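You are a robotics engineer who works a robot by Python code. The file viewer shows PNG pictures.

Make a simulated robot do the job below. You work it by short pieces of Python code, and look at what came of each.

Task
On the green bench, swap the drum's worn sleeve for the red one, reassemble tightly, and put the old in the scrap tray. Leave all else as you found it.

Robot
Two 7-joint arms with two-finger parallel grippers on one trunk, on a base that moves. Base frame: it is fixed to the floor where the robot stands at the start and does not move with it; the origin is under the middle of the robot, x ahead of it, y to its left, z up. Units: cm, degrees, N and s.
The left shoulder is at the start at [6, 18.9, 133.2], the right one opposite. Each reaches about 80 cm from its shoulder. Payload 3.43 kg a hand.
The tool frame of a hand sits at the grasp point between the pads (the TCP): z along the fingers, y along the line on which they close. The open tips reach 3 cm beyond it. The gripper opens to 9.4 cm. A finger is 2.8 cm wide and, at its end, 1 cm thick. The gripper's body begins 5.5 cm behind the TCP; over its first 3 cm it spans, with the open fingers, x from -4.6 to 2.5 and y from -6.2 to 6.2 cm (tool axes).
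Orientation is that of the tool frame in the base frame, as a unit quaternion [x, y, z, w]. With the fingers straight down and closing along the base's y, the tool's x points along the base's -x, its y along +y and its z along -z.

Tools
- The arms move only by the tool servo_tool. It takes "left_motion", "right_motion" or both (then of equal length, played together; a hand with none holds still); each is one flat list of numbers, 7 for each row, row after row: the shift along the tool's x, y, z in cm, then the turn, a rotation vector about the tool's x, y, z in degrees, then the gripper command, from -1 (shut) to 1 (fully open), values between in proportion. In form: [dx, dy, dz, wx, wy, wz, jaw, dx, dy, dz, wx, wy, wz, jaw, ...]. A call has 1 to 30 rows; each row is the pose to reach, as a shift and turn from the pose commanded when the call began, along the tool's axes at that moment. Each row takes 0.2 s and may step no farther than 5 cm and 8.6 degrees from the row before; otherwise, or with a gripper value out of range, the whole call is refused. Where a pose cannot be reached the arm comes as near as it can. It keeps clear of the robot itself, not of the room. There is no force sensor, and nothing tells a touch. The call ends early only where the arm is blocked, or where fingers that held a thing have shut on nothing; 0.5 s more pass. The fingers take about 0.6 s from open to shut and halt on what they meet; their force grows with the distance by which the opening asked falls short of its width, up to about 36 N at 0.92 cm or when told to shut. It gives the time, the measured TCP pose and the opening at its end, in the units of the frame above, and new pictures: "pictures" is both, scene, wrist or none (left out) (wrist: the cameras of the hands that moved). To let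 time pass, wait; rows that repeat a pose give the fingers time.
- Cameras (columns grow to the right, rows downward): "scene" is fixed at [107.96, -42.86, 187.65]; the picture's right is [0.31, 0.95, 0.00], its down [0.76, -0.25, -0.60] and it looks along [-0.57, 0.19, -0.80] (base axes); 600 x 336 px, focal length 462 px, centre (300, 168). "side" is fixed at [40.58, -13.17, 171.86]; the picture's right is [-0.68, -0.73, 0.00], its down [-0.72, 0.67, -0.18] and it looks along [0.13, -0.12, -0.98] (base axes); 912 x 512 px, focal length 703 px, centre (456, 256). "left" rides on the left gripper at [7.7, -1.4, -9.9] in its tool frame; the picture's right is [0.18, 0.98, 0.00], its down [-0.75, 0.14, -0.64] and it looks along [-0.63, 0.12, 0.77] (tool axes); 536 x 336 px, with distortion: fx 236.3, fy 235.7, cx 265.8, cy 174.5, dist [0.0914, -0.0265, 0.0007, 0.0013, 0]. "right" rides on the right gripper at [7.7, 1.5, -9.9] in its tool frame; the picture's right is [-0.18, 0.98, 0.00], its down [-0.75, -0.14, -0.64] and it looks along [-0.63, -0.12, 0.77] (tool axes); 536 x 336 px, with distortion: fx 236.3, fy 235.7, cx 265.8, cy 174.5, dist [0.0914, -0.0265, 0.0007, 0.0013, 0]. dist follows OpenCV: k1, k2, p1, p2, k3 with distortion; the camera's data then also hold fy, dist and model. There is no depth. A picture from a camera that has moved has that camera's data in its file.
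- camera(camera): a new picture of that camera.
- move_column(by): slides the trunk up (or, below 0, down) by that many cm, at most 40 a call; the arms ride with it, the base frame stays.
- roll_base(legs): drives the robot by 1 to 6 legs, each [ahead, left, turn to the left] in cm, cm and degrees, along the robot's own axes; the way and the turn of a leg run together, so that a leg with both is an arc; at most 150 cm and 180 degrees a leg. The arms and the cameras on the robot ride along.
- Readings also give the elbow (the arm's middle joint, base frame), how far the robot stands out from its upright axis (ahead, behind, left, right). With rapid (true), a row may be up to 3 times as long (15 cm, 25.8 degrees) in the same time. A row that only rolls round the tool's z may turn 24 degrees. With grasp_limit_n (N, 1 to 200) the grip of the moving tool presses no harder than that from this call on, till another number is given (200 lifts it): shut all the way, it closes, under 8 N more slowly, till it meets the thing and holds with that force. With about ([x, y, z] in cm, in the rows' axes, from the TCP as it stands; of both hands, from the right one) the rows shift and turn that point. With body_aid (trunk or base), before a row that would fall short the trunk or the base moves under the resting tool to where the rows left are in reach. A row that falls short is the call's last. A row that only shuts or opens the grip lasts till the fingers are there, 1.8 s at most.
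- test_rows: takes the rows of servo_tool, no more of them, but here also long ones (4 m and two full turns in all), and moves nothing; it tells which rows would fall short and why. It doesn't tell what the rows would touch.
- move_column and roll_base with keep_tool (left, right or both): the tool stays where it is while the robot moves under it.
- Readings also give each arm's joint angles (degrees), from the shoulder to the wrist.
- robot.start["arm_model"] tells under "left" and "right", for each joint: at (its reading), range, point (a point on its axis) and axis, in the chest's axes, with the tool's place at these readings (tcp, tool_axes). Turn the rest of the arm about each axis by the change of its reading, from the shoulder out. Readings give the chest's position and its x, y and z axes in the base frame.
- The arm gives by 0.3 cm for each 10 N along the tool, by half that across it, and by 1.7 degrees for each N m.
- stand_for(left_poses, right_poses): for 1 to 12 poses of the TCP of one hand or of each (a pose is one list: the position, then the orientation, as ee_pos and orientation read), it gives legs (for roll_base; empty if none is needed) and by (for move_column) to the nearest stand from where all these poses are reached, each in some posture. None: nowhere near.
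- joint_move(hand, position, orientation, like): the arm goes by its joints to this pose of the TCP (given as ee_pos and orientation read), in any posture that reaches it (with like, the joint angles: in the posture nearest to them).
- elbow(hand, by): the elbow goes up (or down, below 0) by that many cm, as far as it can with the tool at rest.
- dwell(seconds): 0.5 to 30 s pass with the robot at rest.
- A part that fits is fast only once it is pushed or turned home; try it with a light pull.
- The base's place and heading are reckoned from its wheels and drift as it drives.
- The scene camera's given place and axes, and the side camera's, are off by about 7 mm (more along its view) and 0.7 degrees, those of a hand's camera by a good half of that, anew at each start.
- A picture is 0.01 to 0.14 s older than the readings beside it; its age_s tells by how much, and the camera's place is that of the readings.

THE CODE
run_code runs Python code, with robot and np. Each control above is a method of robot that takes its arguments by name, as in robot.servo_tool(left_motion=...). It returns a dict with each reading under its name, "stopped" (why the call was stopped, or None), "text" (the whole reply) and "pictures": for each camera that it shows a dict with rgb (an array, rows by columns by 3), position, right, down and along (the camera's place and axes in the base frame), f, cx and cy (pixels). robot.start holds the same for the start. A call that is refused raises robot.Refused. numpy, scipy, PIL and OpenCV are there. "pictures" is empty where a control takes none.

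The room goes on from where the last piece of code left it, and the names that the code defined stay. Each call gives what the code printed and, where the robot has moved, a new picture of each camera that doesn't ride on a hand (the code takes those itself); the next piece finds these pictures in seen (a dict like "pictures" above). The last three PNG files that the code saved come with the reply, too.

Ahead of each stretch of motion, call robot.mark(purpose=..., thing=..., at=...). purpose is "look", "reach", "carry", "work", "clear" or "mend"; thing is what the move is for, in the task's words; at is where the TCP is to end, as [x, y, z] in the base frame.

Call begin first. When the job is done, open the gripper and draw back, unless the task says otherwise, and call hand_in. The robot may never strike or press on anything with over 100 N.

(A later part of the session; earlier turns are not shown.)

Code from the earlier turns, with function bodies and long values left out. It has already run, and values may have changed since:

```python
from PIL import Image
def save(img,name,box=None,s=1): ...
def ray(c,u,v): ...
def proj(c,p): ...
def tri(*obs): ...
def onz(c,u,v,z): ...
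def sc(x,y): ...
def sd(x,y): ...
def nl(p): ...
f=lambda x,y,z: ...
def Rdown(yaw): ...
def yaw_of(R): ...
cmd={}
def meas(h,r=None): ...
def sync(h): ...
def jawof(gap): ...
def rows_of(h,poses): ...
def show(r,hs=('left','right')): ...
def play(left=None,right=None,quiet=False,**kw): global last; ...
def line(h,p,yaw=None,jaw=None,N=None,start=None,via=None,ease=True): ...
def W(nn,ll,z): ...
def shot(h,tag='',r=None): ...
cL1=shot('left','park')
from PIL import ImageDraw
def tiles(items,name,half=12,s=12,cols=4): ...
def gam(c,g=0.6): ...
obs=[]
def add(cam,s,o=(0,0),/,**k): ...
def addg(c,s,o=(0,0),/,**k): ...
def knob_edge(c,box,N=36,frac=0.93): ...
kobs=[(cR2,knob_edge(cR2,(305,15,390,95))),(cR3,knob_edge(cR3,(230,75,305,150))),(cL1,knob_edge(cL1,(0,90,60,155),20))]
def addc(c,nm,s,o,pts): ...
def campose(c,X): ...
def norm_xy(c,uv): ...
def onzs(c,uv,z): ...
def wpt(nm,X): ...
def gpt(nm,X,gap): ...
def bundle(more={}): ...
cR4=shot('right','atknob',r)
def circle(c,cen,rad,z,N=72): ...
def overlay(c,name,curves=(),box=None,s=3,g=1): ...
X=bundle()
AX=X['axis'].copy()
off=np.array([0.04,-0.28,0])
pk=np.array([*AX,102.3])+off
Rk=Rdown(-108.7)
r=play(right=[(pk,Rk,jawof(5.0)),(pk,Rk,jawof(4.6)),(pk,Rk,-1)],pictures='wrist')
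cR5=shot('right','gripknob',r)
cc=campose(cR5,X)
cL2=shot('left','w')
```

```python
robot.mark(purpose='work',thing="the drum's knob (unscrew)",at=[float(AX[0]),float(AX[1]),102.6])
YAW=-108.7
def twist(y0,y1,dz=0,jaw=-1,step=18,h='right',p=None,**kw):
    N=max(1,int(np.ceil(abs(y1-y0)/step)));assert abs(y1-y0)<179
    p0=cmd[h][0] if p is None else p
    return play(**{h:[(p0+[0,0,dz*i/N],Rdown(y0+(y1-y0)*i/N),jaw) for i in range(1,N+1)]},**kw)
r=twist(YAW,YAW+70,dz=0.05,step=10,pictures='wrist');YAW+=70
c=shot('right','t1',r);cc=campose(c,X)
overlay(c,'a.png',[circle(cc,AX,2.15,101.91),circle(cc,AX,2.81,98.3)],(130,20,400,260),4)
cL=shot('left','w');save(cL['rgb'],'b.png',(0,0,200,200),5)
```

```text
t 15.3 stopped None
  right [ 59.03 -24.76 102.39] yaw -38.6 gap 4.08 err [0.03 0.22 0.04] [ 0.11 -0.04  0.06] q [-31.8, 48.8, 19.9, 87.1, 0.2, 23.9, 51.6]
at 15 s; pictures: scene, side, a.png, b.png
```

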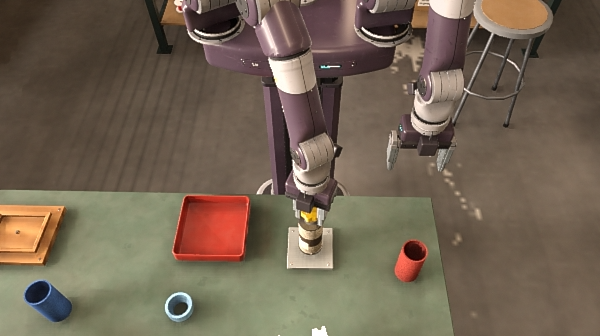

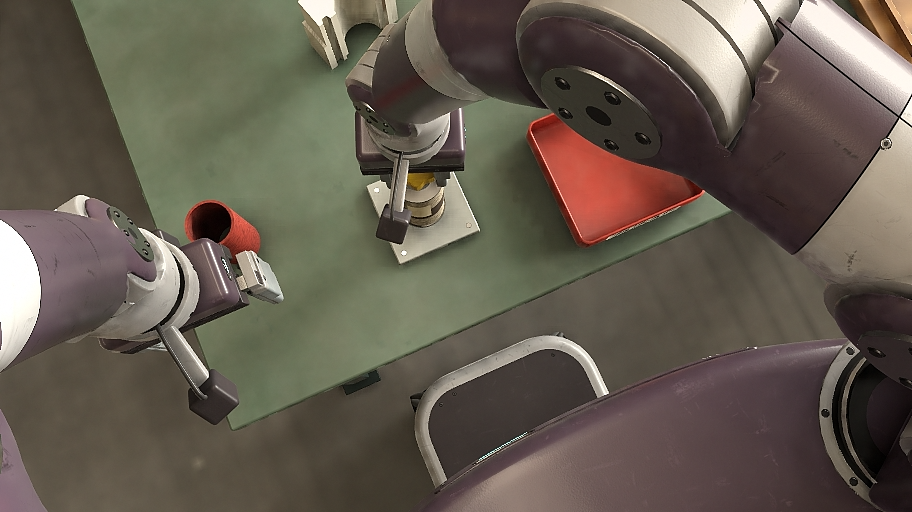

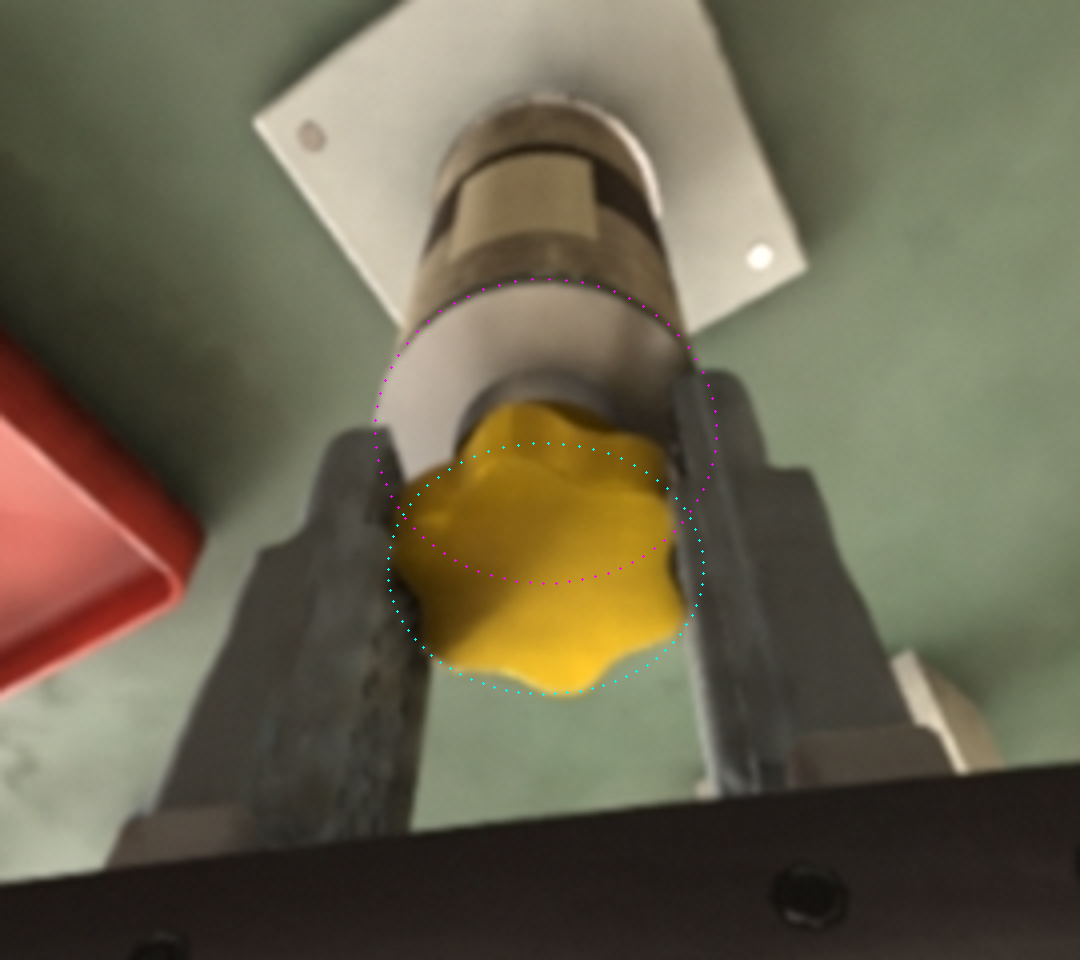

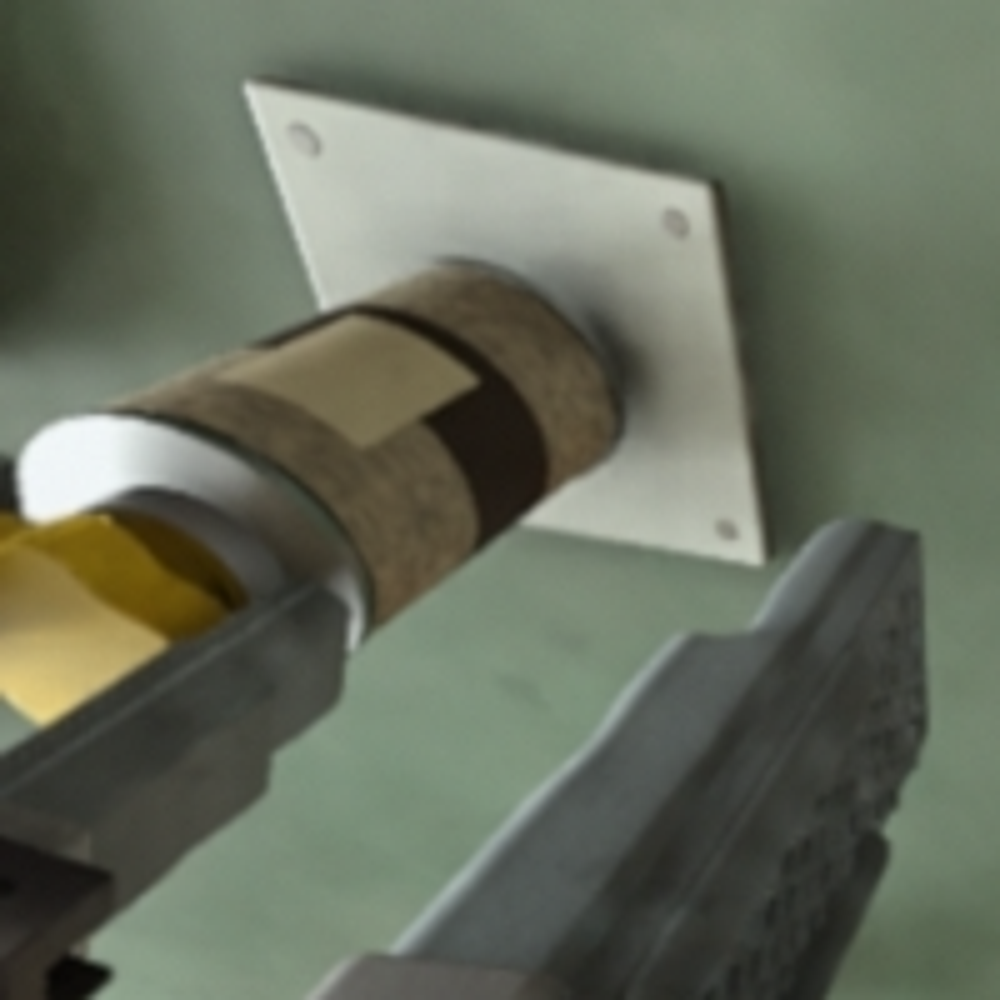

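```python
cT1=c
r=twist(YAW,YAW+107,dz=0.14,pictures='wrist');YAW+=107;cT2=shot('right','t2',r)
if not r['stopped']:
    r=twist(YAW,YAW+107,dz=0.2,pictures='wrist');YAW+=107;cT3=shot('right','t3',r)
for c,nm in((cT2,'a.png'),(cT3,'b.png')):
    cc=campose(c,X);overlay(c,nm,[circle(cc,AX,2.15,101.91),circle(cc,AX,2.81,98.3)],(130,0,400,240),4)
cL=shot('left','w');save(cL['rgb'],'c.png',(0,0,200,200),5)
print(r['text'])
```

```text
t 16.8 stopped None
  right [ 58.94 -24.88 102.38] yaw 68.2 gap 4.08 err [-0.06  0.1  -0.11] [-0.09 -0.06 -0.06] q [-31.8, 48.2, 21.1, 86.1, 0.0, 24.6, -55.3]
t 18.4 stopped None
  right [ 59.11 -24.86 102.38] yaw 175.2 gap 4.08 err [ 0.11  0.12 -0.31] [-0.12 -0.11 -0.11] q [-32.0, 47.6, 22.1, 85.6, -0.5, 24.6, -161.7]
time_s: 18.4
left_ee_pos: [59.12, -1.98, 111.98]
left_orientation: [0.163, 0.987, 0.0, 0.0]
left_finger_gap: 9.39
left_joint angles: [12.4, 16.4, 27.7, 119.1, -0.2, 16.8, -12.2]
left_elbow: [47.42, -0.68, 157.53]
right_ee_pos: [59.11, -24.86, 102.38]
right_orientation: [0.999, -0.042, 0.001, 0.001]
right_finger_gap: 4.08
right_joint angles: [-32.0, 47.6, 22.1, 85.6, -0.5, 24.6, -161.7]
right_elbow: [44.59, -28.17, 146.26]
right joints allow a turn about the tool's z of: [330.0, -10.0]
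trunk travel left (down, up): [-90.4, 8.6]
robot x, y, heading: [17.74, -14.56, -18.6]
stands out: [52.6, 26.5, 31.5, 27.8]
chest position: [18.41, -14.55, 133.1]
chest axes: [[0.9468, -0.3219, -0.0031], [0.3218, 0.9468, -0.0011], [0.0033, 0.0, 1.0]]
at 18 s; pictures: scene, side, a.png, b.png, c.png
```

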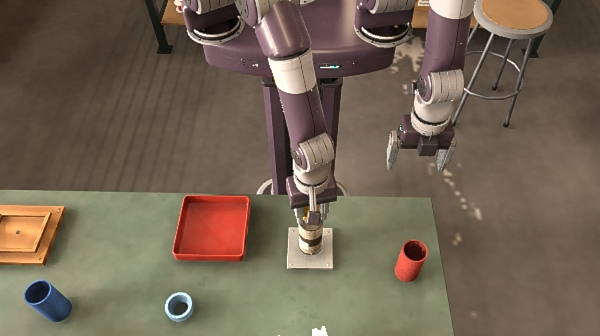

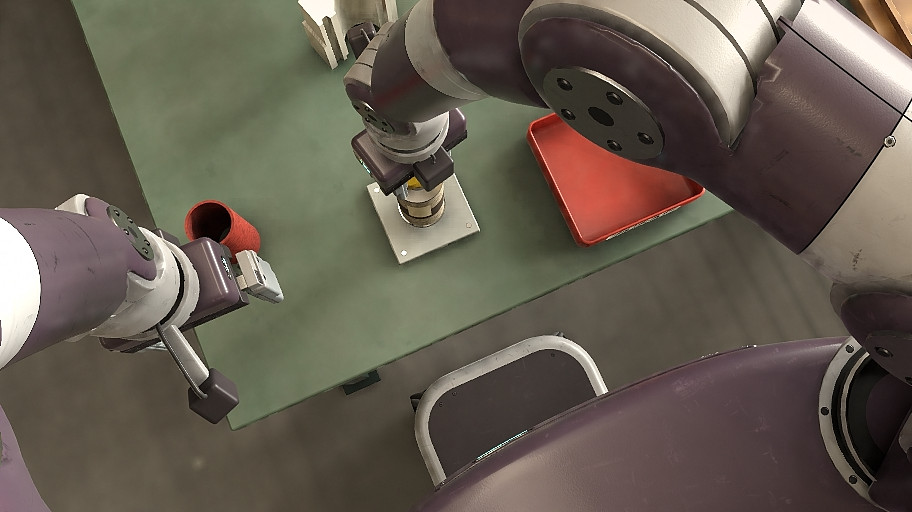

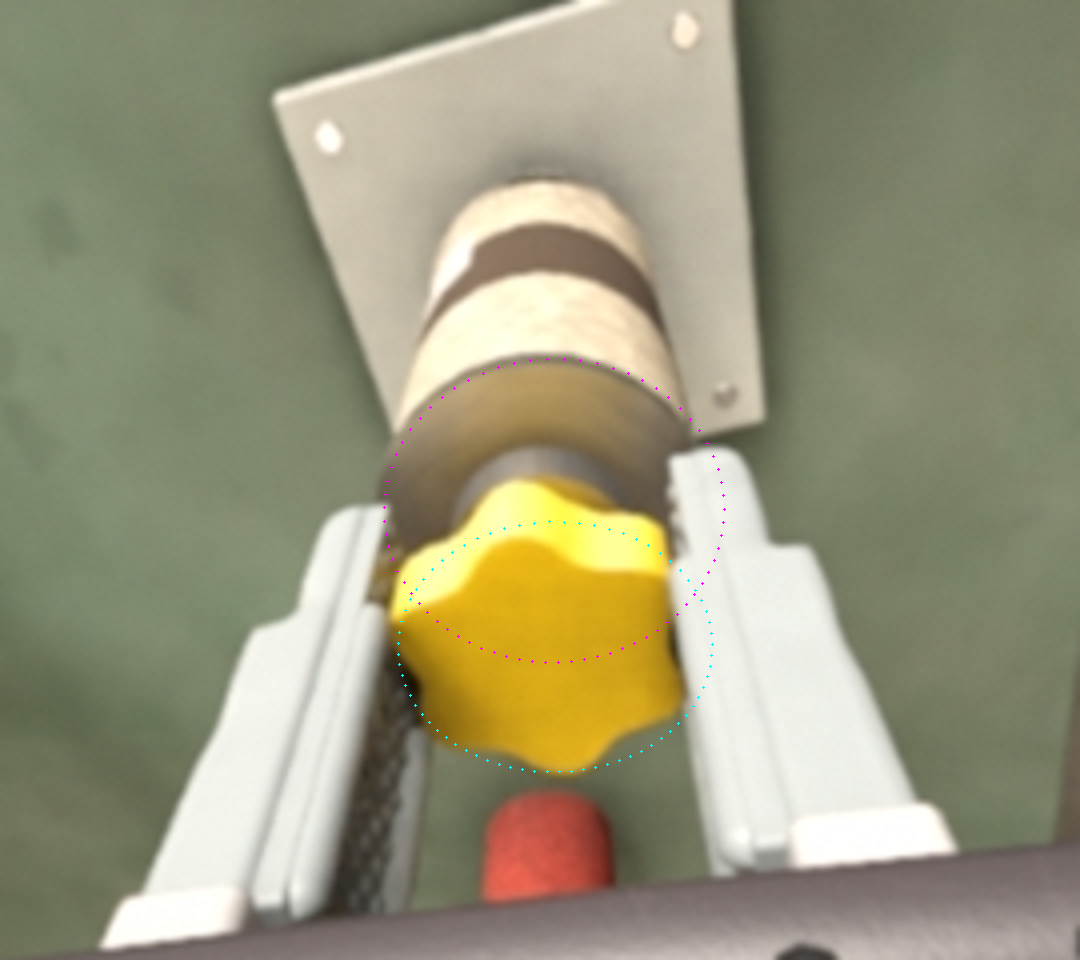

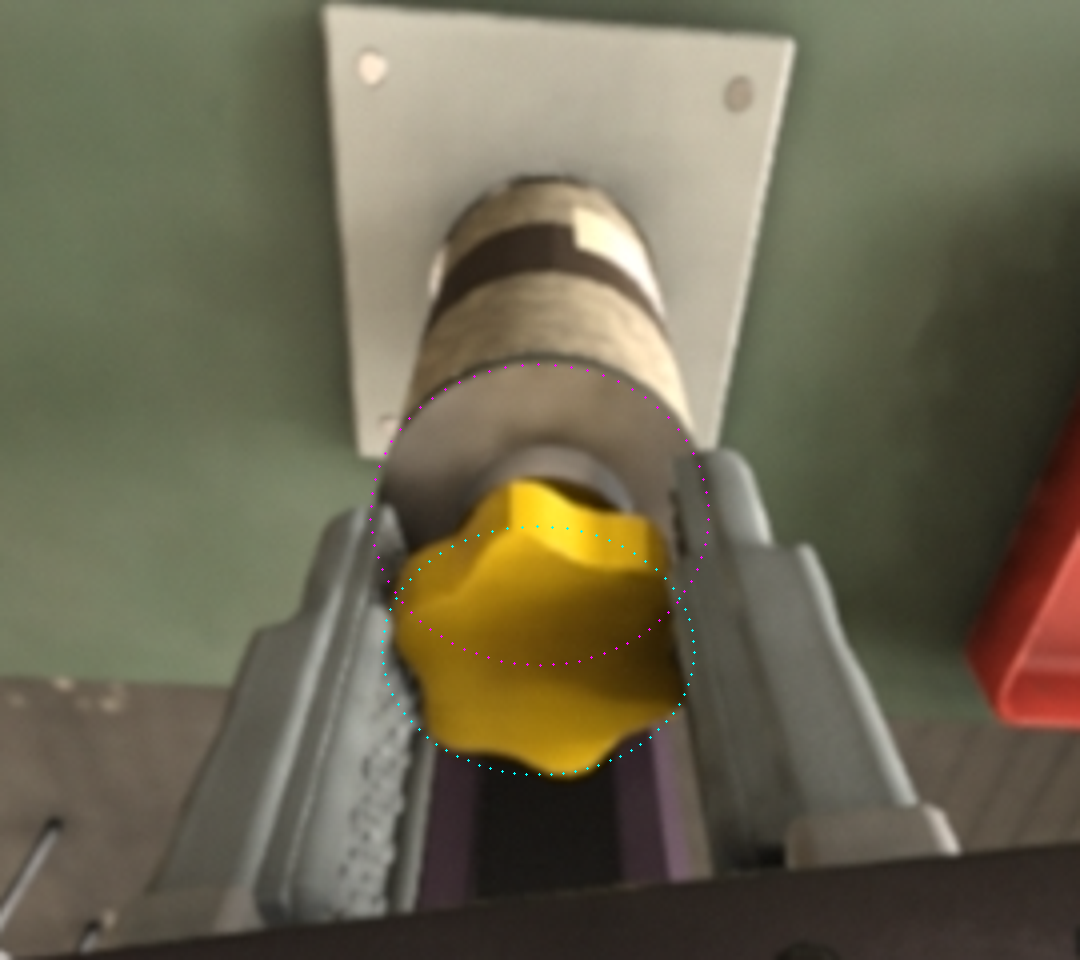

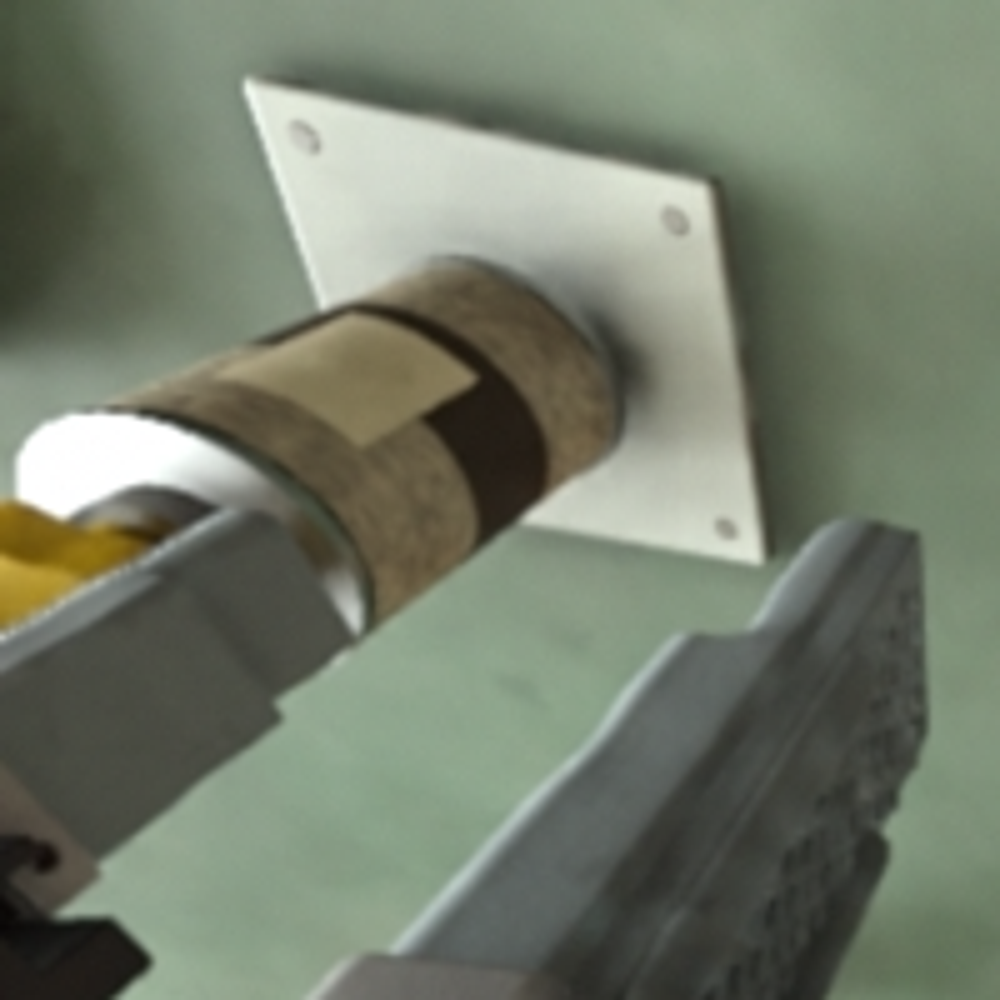

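```python
def rows_of(h,poses):
    p0,R0_,_=cmd[h];out=[];prev=np.zeros(3)
    for p,R,j in poses:
        w=(R0_.inv()*R).as_rotvec(degrees=True);a=np.linalg.norm(w)
        if a>1e-6:
            w2=w*(a-360)/a
            if np.linalg.norm(w2-prev)<np.linalg.norm(w-prev): w=w2
        prev=w
        out+=list(R0_.inv().apply(np.array(p)-p0))+list(np.round(w,5))+[j]
    return [float(x) for x in out]
def tw(p0,p1,y0,y1,jaw,step=22):
    N=max(1,int(np.ceil(abs(y1-y0)/step)));p0=np.array(p0,float);p1=np.array(p1,float)
    return [(p0+(p1-p0)*i/N,Rdown(y0+(y1-y0)*i/N),jaw) for i in range(1,N+1)]
TURNED=284
JO=jawof(5.8)
p0=cmd['right'][0];p1=np.array([p0[0],p0[1]+0.05,102.4])
rows=[(p1,Rdown(YAW),JO),(p1,Rdown(YAW),JO)]+tw(p1,p1,YAW,YAW-324,JO,step=23.5)
r=play(right=rows,pictures='wrist');YAW-=324
c=shot('right','rew',r);cc=campose(c,X);cRW=c
overlay(c,'a.png',[circle(cc,AX,2.15,101.91),circle(cc,AX,2.81,98.3)],(130,0,400,240),4)
```

```text
t 22.3 stopped None
  right [ 59.   -24.87 102.39] yaw -148.8 gap 5.78 err [-0.    0.06 -0.01] [-0.17  0.19 -0.09] q [-31.9, 48.5, 21.3, 85.6, -0.1, 24.6, 162.1]
at 22 s; pictures: scene, side, a.png
```

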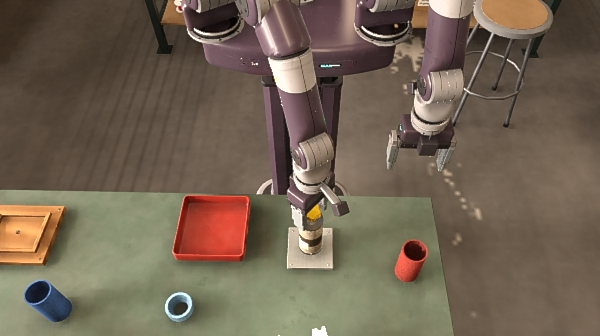

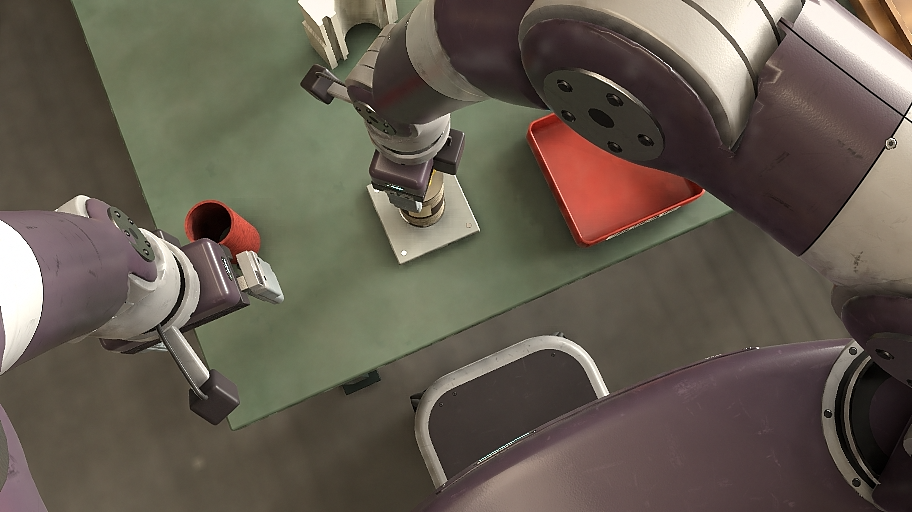

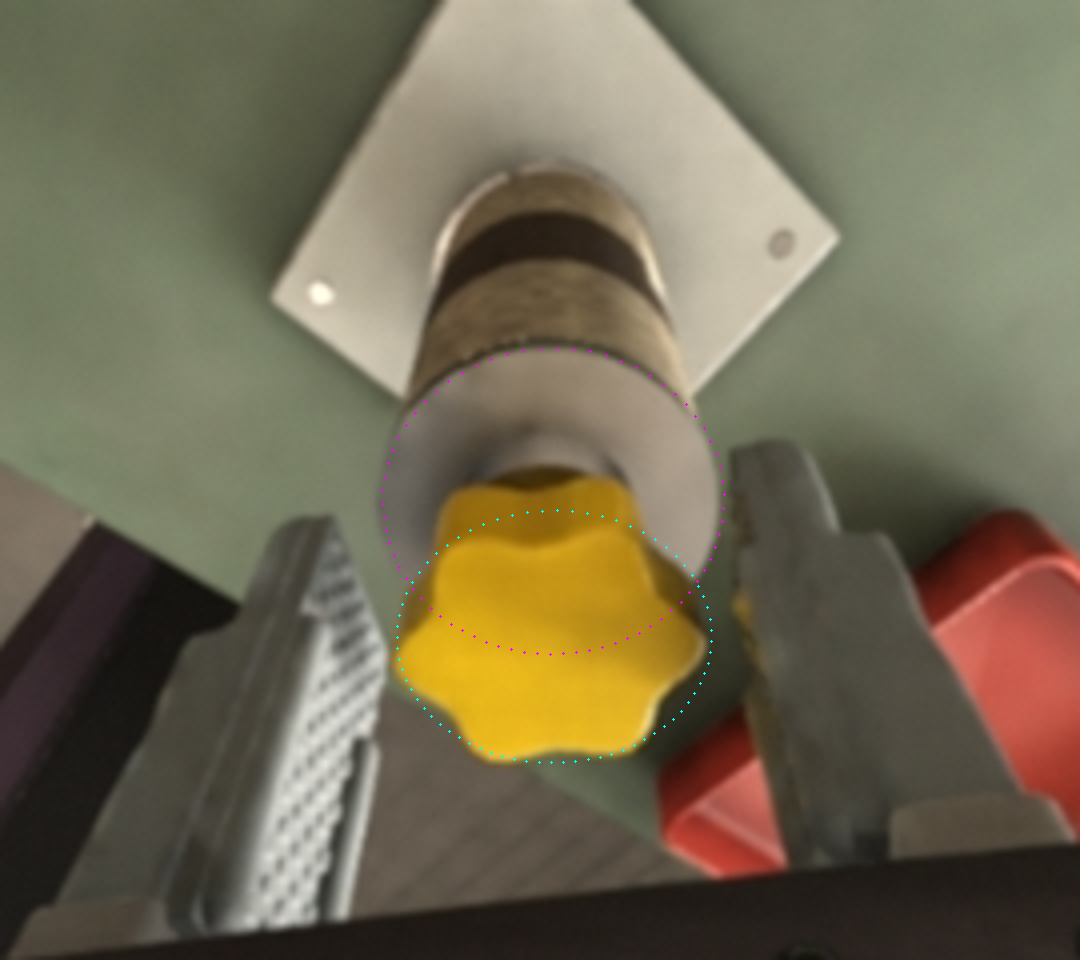

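```python
add(cT1,4,(130,20),a=(252,121),b=(808,266),sa=(311,136),sb=(760,257))
add(cT2,4,(130,0),d=(273,97),sd=(328,136),sa=(684,30),b=(766,420),sb=(725,395))
add(cT3,4,(130,0),c=(324,5),d=(796,39),sc=(371,67),sd=(738,93),b=(358,455),sb=(389,425))
add(cRW,4,(130,0),b=(270,298),d=(842,237),sb=(320,293),sd=(781,244))
addc(cRW,'wash',4,(130,0),[(378,500),(400,418),(470,363),(550,346),(640,368),(700,418),(724,495),(708,560)])
X=bundle();AX=X['axis'].copy()
p1=cmd['right'][0]+np.r_[AX-meas('right')[0][:2],0]*0.8
r=play(right=[(p1,Rdown(YAW),jawof(4.8)),(p1,Rdown(YAW),-1)]+tw(p1,p1+[0,0,.25],YAW,YAW+162,-1));YAW+=162;TURNED+=162
```

```text
left [ 0.09 -0.15  0.05 -0.01  0.11 -0.1 ] +- [0.03 0.07 0.09 0.12 0.11 0.08]
right [ 0.02 -0.07  0.07  0.07 -0.12 -0.22] +- [0.03 0.06 0.09 0.09 0.08 0.07]
scene [ 0.34  0.59  0.32  0.03 -0.55 -0.38] +- [0.45 0.47 0.54 0.24 0.24 0.27]
side [ 0.02  0.31  0.87 -0.07  0.07 -0.58] +- [0.2  0.21 0.3  0.14 0.13 0.18]
odo [ 0.22 -0.07  0.57] +- [0.14 0.27 0.41]
axis [ 59.03 -24.75] +- [0.02 0.03]
knob [101.94   1.97   0.16  11.28] +- [0.1  0.02 0.01 0.67]
plate [ 85.05 -18.78   5.41   4.39] +- [0.12 0.11 0.02 0.01]
tip [1.39 2.94 0.09] +- [0.02 0.09 0.02]
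bolt [ 2.3   2.22  4.05 -6.37  2.29  4.75 -5.52] +- [0.07 0.03 0.05 0.11 0.07 0.06 0.11]
wash [ 2.82 98.33] +- [0.01 0.11]
rms [24.16, 0.78, 0.44]
t 25.1 stopped None
  right [ 59.15 -24.86 102.37] yaw 13.1 gap 4.07 err [ 0.12 -0.03 -0.28] [ 0.01 -0.11 -0.21] q [-32.0, 47.5, 22.8, 85.0, -0.2, 24.5, 0.3]
at 25 s; pictures: scene, side
```

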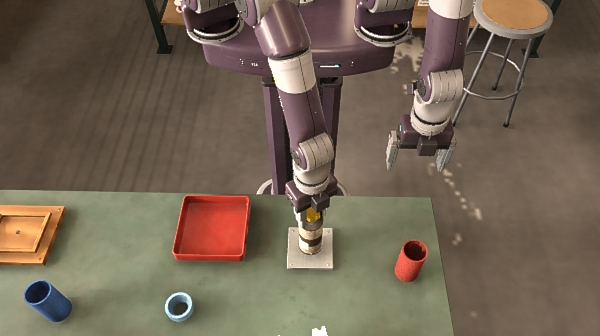

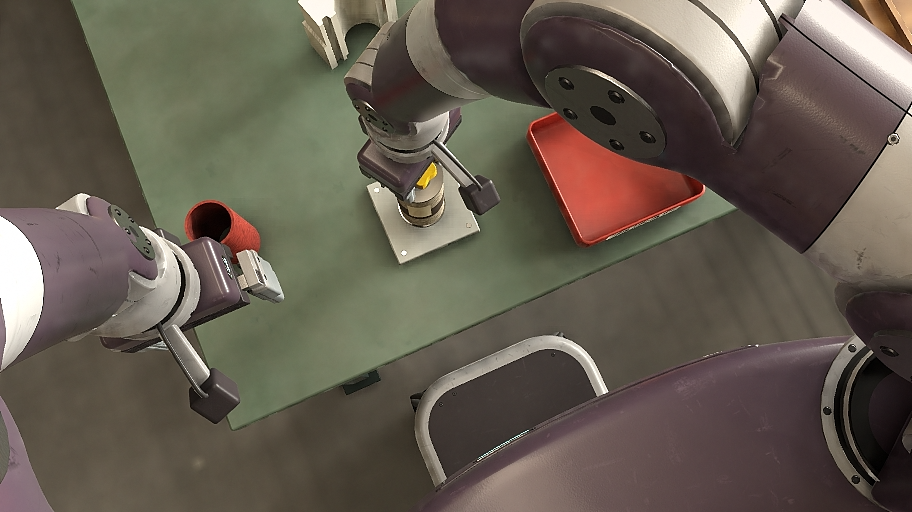

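```python
for o in obs:
    if o[0] is cT1 and o[3] in('b','sb'): o[3]=o[3][:-1]+'c'
X=bundle();AX=X['axis'].copy()
cT4=shot('right','t4');cL=shot('left','w')
def star(c,cen,z,ph,N=120):
    a=np.linspace(0,2*np.pi,N+1);rr=X['knob'][1]+X['knob'][2]*np.cos(6*(a-np.radians(ph)))
    return proj(c,np.c_[cen[0]+rr*np.cos(a),cen[1]+rr*np.sin(a),np.full(N+1,z)])
cc=campose(cT4,X);overlay(cT4,'a.png',[star(cc,AX,101.94,11.3+TURNED),circle(cc,AX,2.82,98.33)],(130,0,400,240),4)
cc=campose(cL,X);overlay(cL,'b.png',[star(cc,AX,101.94,11.3+TURNED),circle(cc,AX,2.82,98.33)],(0,60,110,160),10,g=0.7)
cc=campose(cL1,X);overlay(cL1,'c.png',[star(cc,AX,101.94,11.3),circle(cc,AX,2.82,98.33)],(0,60,110,160),10,g=0.7)
```

```text
left [ 0.09 -0.13  0.09  0.1   0.13 -0.08] +- [0.03 0.07 0.09 0.12 0.11 0.08]
right [ 0.02 -0.06  0.11  0.1  -0.13 -0.22] +- [0.03 0.06 0.09 0.09 0.08 0.07]
scene [ 0.41  0.55  0.23  0.   -0.61 -0.52] +- [0.46 0.46 0.54 0.24 0.24 0.27]
side [ 0.1   0.3   0.81 -0.1   0.05 -0.77] +- [0.2  0.21 0.3  0.14 0.13 0.18]
odo [ 0.16 -0.1   0.65] +- [0.14 0.27 0.41]
axis [ 59.   -24.74] +- [0.02 0.02]
knob [101.89   1.98   0.16  11.38] +- [0.1  0.02 0.01 0.67]
plate [ 84.94 -18.59   5.42   4.39] +- [0.12 0.11 0.02 0.01]
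tip [1.38 2.93 0.08] +- [0.02 0.09 0.02]
bolt [ 2.29  2.21  4.03 -6.36  2.28  4.73 -5.52] +- [0.07 0.03 0.05 0.11 0.07 0.06 0.11]
wash [ 2.82 98.28] +- [0.01 0.11]
rms [0.84, 0.79, 0.42]
at 25 s; pictures: a.png, b.png, c.png
```

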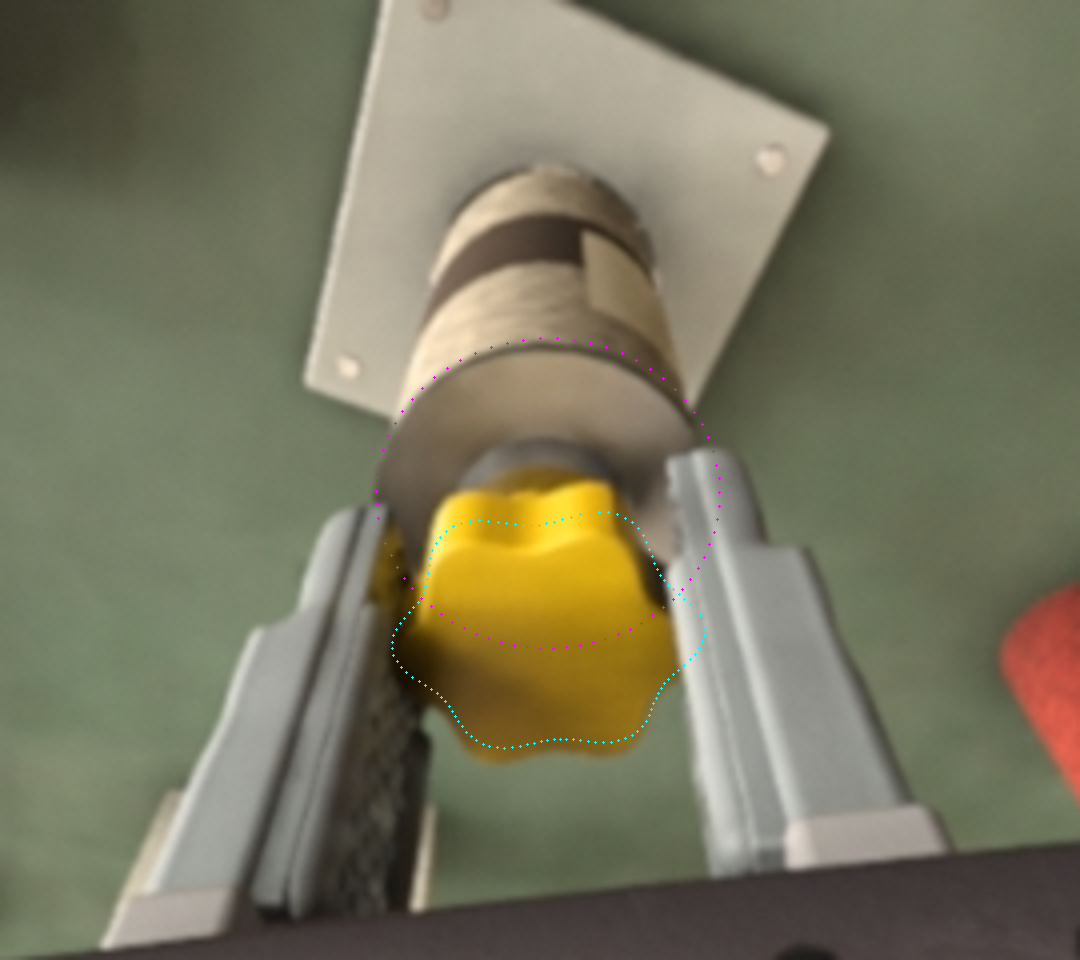

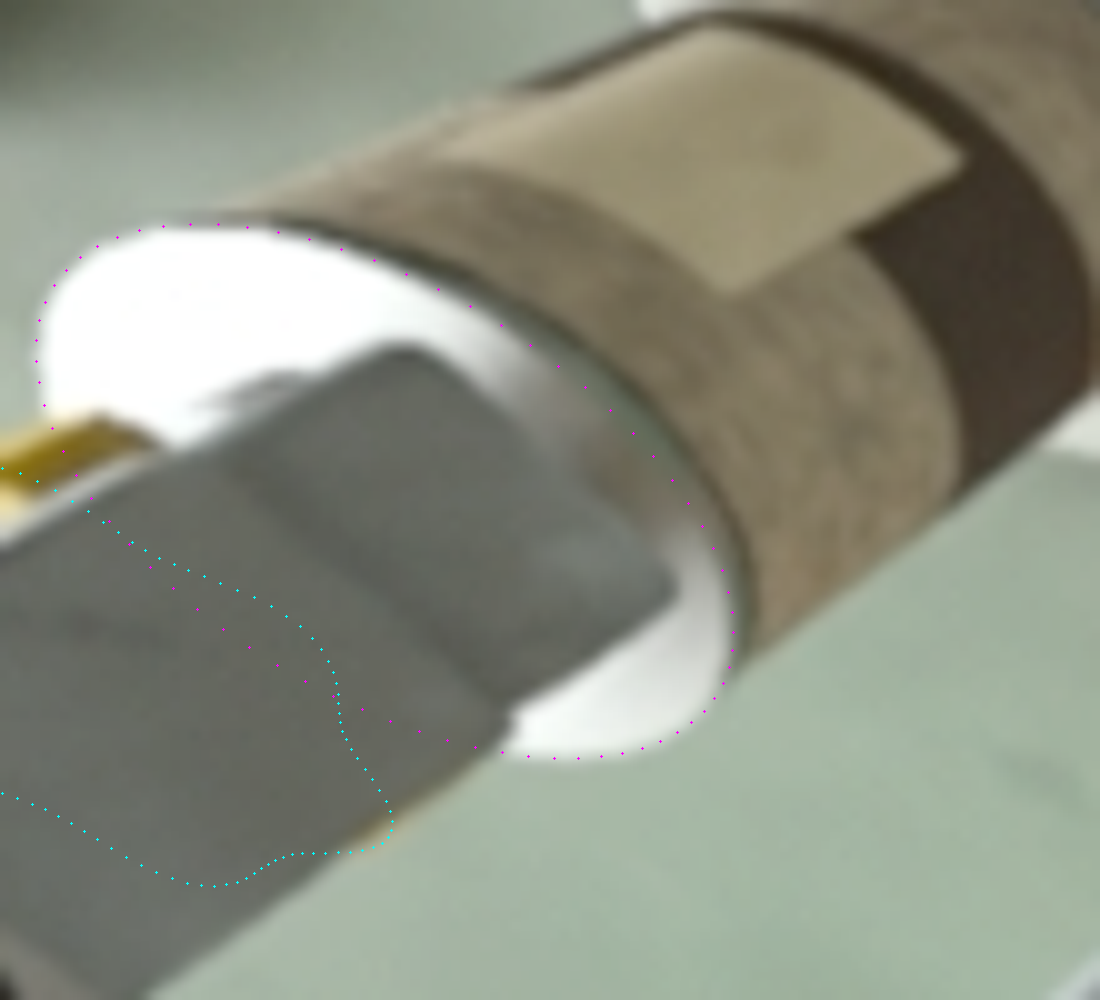

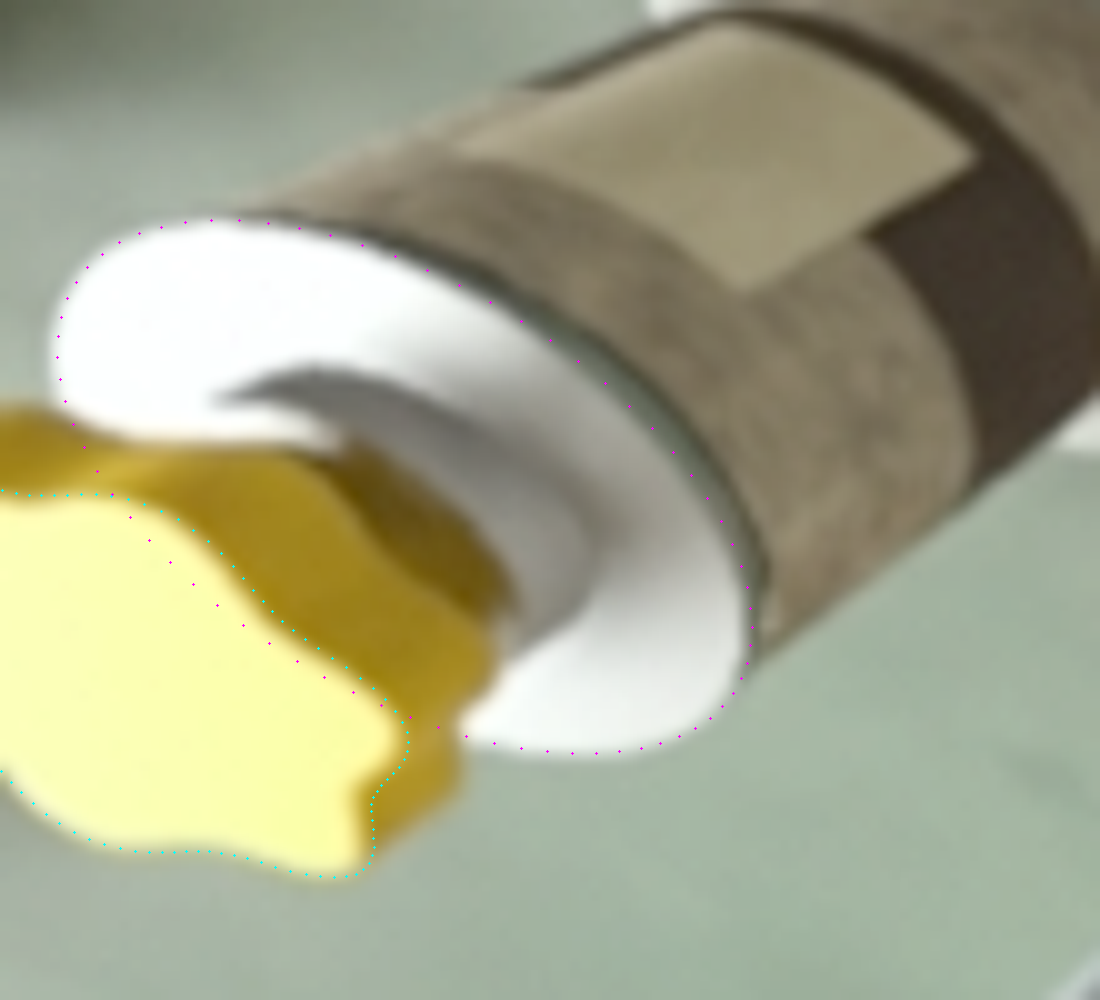

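```python
p1=cmd['right'][0]
r=play(right=tw(p1,p1+[-0.05,0.05,.05],YAW,YAW+162,-1),pictures='wrist');YAW+=162;TURNED+=162
cT5=shot('right','t5',r);cL=shot('left','w')
cc=campose(cT5,X);overlay(cT5,'a.png',[star(cc,AX,101.9,11.3+TURNED),circle(cc,AX,2.82,98.28)],(130,0,400,240),4)
cc=campose(cL,X);overlay(cL,'b.png',[star(cc,AX,101.9,11.3+TURNED),circle(cc,AX,2.82,98.28)],(0,60,110,160),8,g=0.7)
```

```text
t 27.2 stopped None
  right [ 59.02 -24.9  102.61] yaw 175.4 gap 4.07 err [ 0.04 -0.12 -0.09] [0.   0.11 0.11] q [-32.0, 46.7, 24.2, 84.2, -0.2, 25.0, -161.8]
at 27 s; pictures: scene, side, a.png, b.png
```

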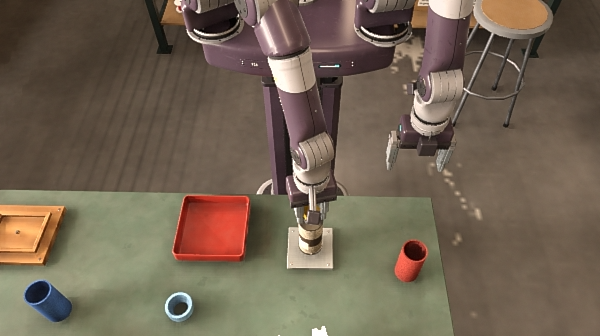

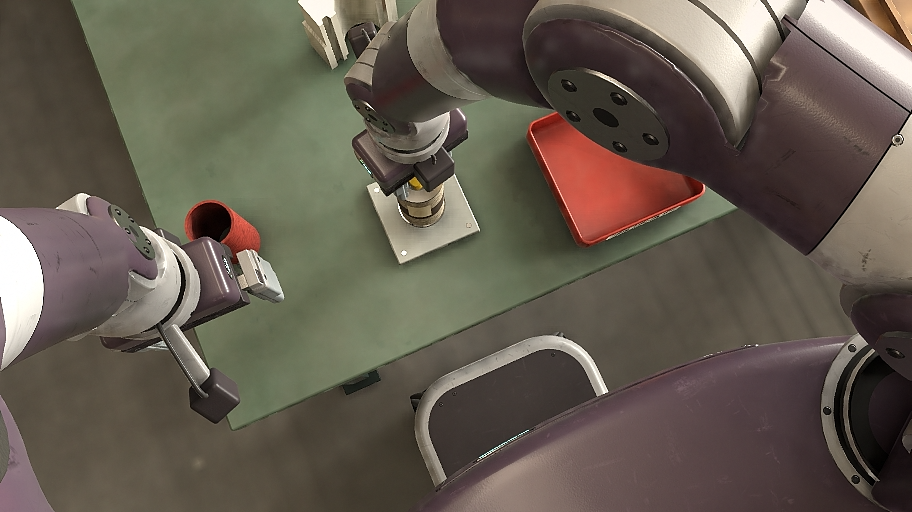

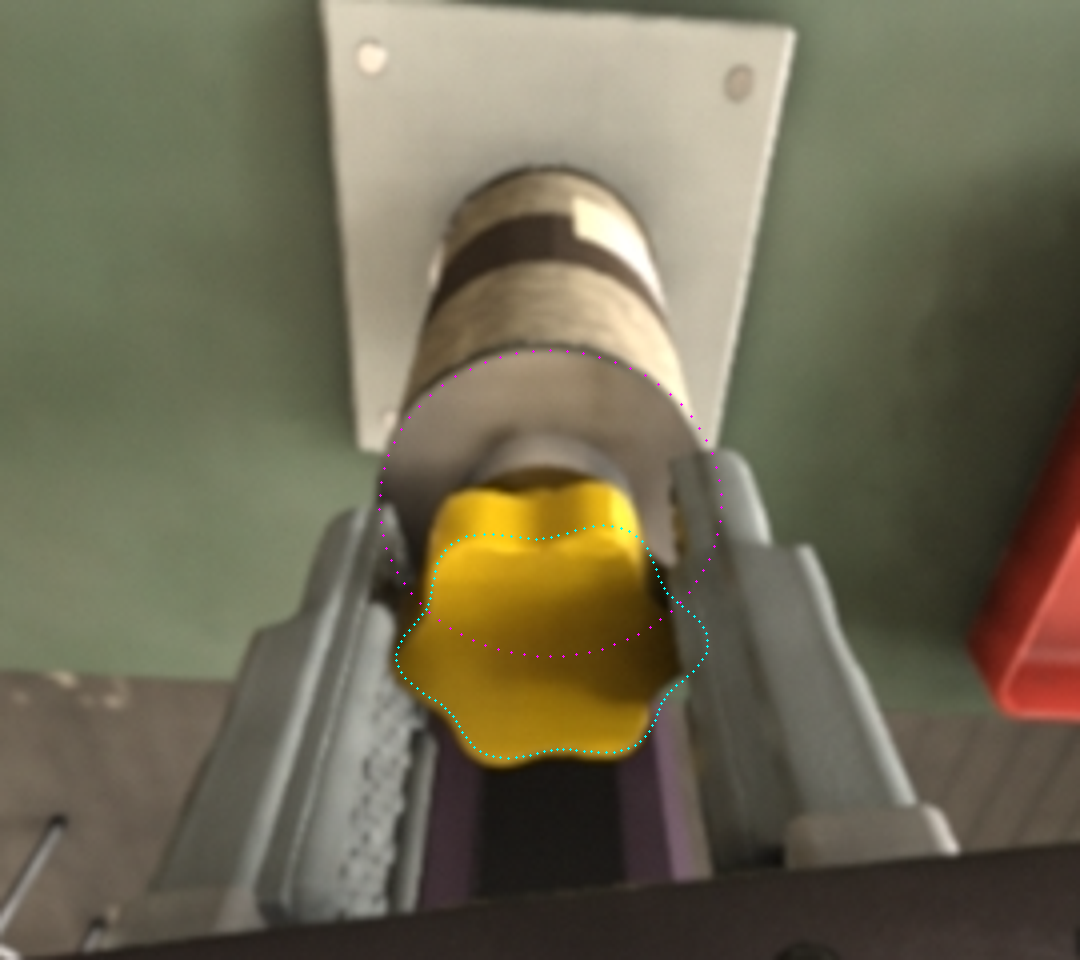

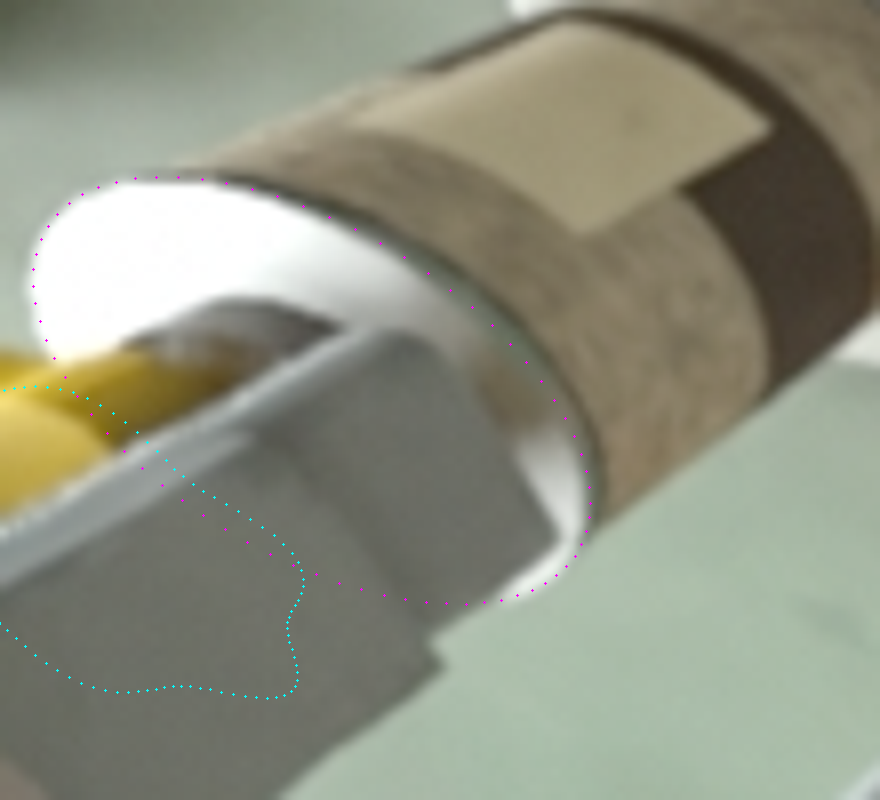

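```python
p1=cmd['right'][0]
r=play(right=[(p1+[0,0,.25],Rdown(YAW),-1),(p1+[0,0,.5],Rdown(YAW),-1)],pictures='wrist')
cT6=shot('right','t6',r);cL=shot('left','w')
cc=campose(cT6,X);overlay(cT6,'a.png',[star(cc,AX,101.9,11.3+TURNED),circle(cc,AX,2.82,98.28)],(130,0,400,240),4)
cc=campose(cL,X);overlay(cL,'b.png',[star(cc,AX,101.9,11.3+TURNED),circle(cc,AX,2.82,98.28)],(0,60,110,160),8,g=0.7)
```

```text
t 27.7 stopped None
  right [ 59.03 -24.91 102.61] yaw 175.4 gap 4.07 err [ 0.05 -0.13 -0.59] [-0.11  0.12  0.11] q [-32.1, 46.3, 24.3, 84.5, -0.3, 24.8, -161.8]
at 28 s; pictures: scene, side, a.png, b.png
```

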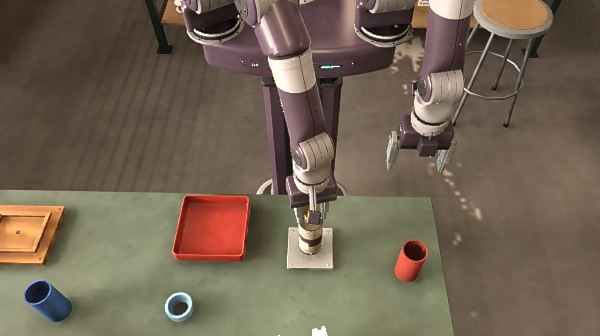

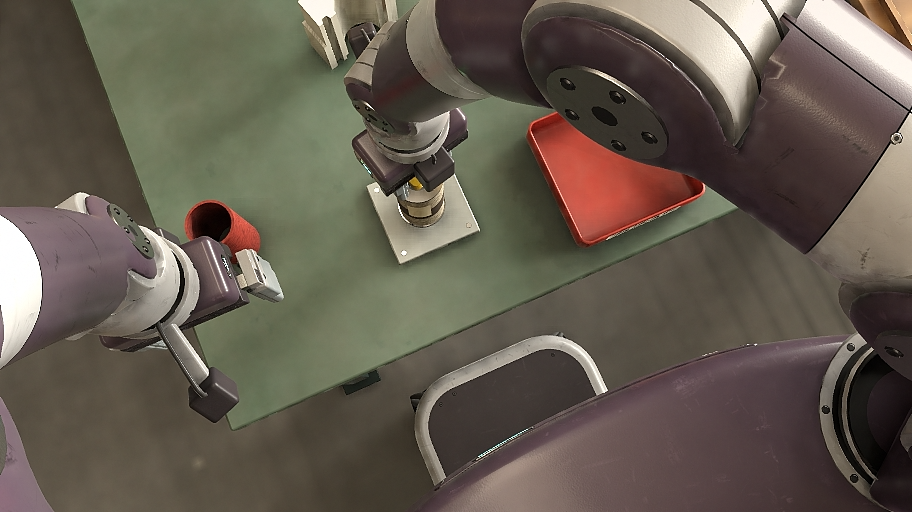

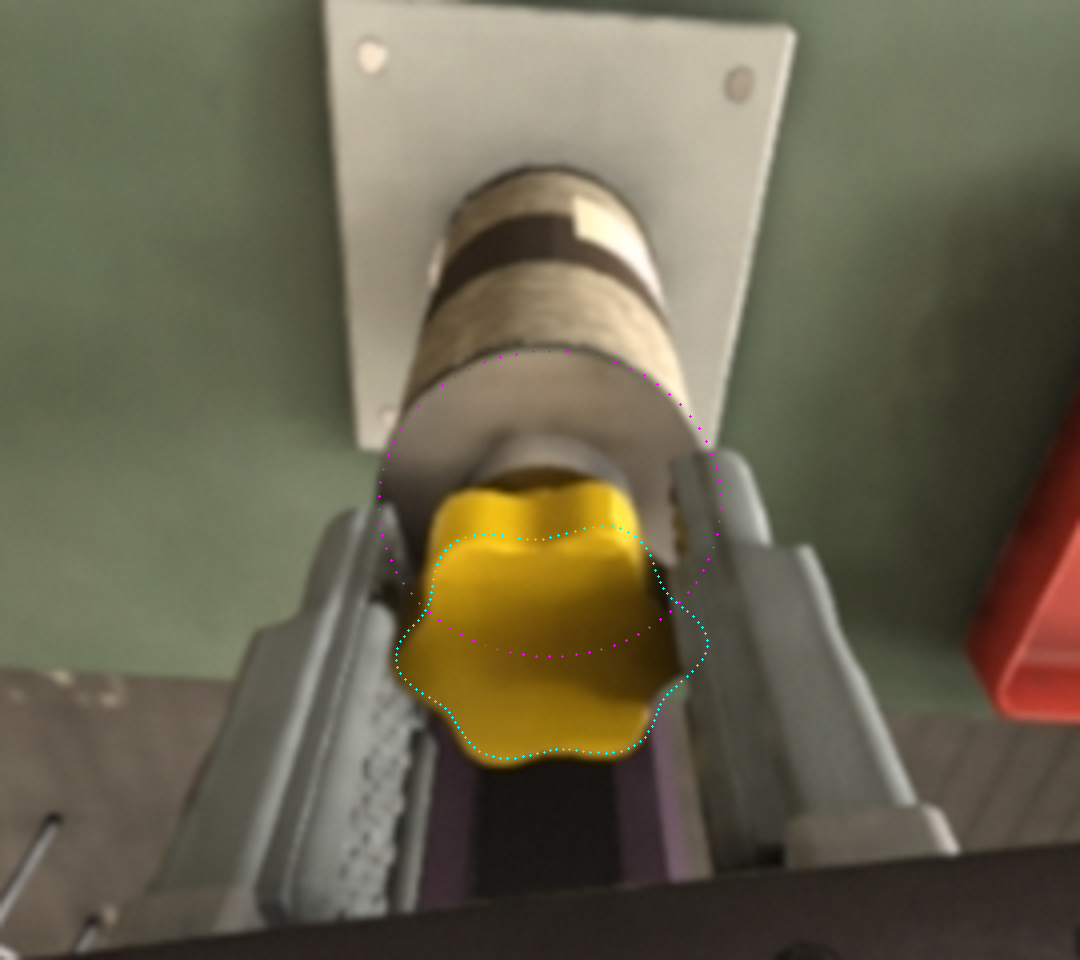

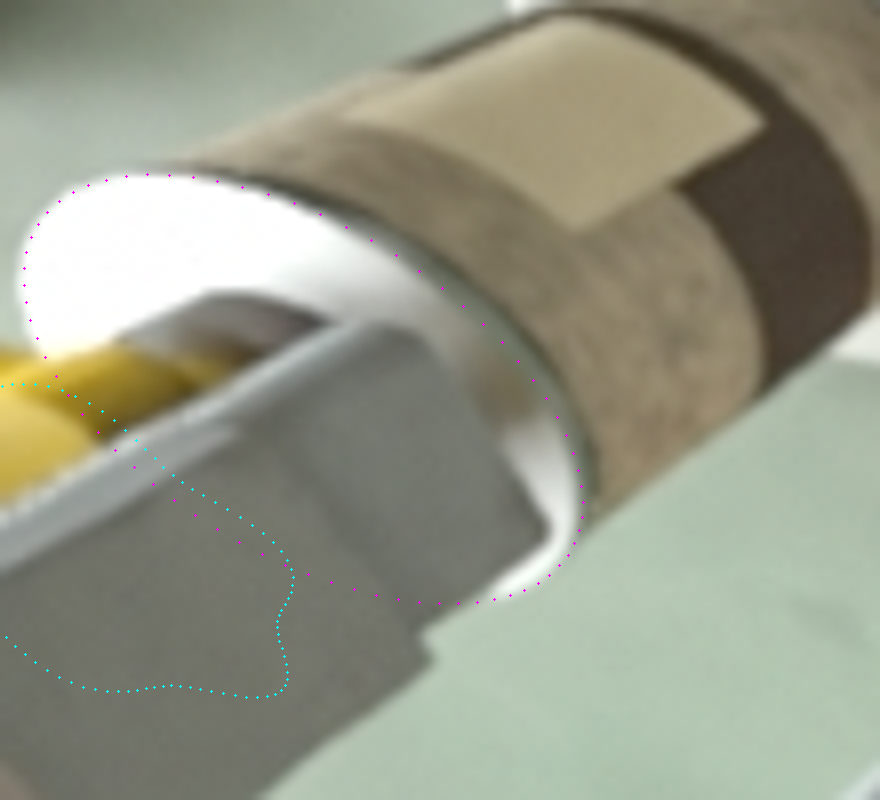

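```python
p1=np.array([58.98,-24.78,102.65])
rows=[(p1,Rdown(YAW),-1),(p1,Rdown(YAW),JO)]+tw(p1,p1,YAW,YAW-324,JO,step=23.5)
r=play(right=rows,pictures='wrist');YAW-=324;cRW2=shot('right','rew',r)
if not r['stopped']:
    r=play(right=[(p1,Rdown(YAW),-1)]+tw(p1,p1+[0,0,.45],YAW,YAW+162,-1));YAW+=162;TURNED+=162
```

```text
t 31.9 stopped None
  right [ 58.88 -24.54 102.54] yaw -148.8 gap 5.76 err [-0.1   0.24 -0.11] [-0.06  0.22 -0.09] q [-32.0, 45.6, 26.4, 82.3, 0.2, 25.7, 161.9]
t 34.4 stopped None
  right [ 59.08 -24.88 102.47] yaw 13.1 gap 4.01 err [ 0.1  -0.1  -0.63] [ 0.03 -0.23 -0.2 ] q [-32.1, 44.7, 27.3, 82.4, -0.2, 25.2, 0.4]
at 34 s; pictures: scene, side
```

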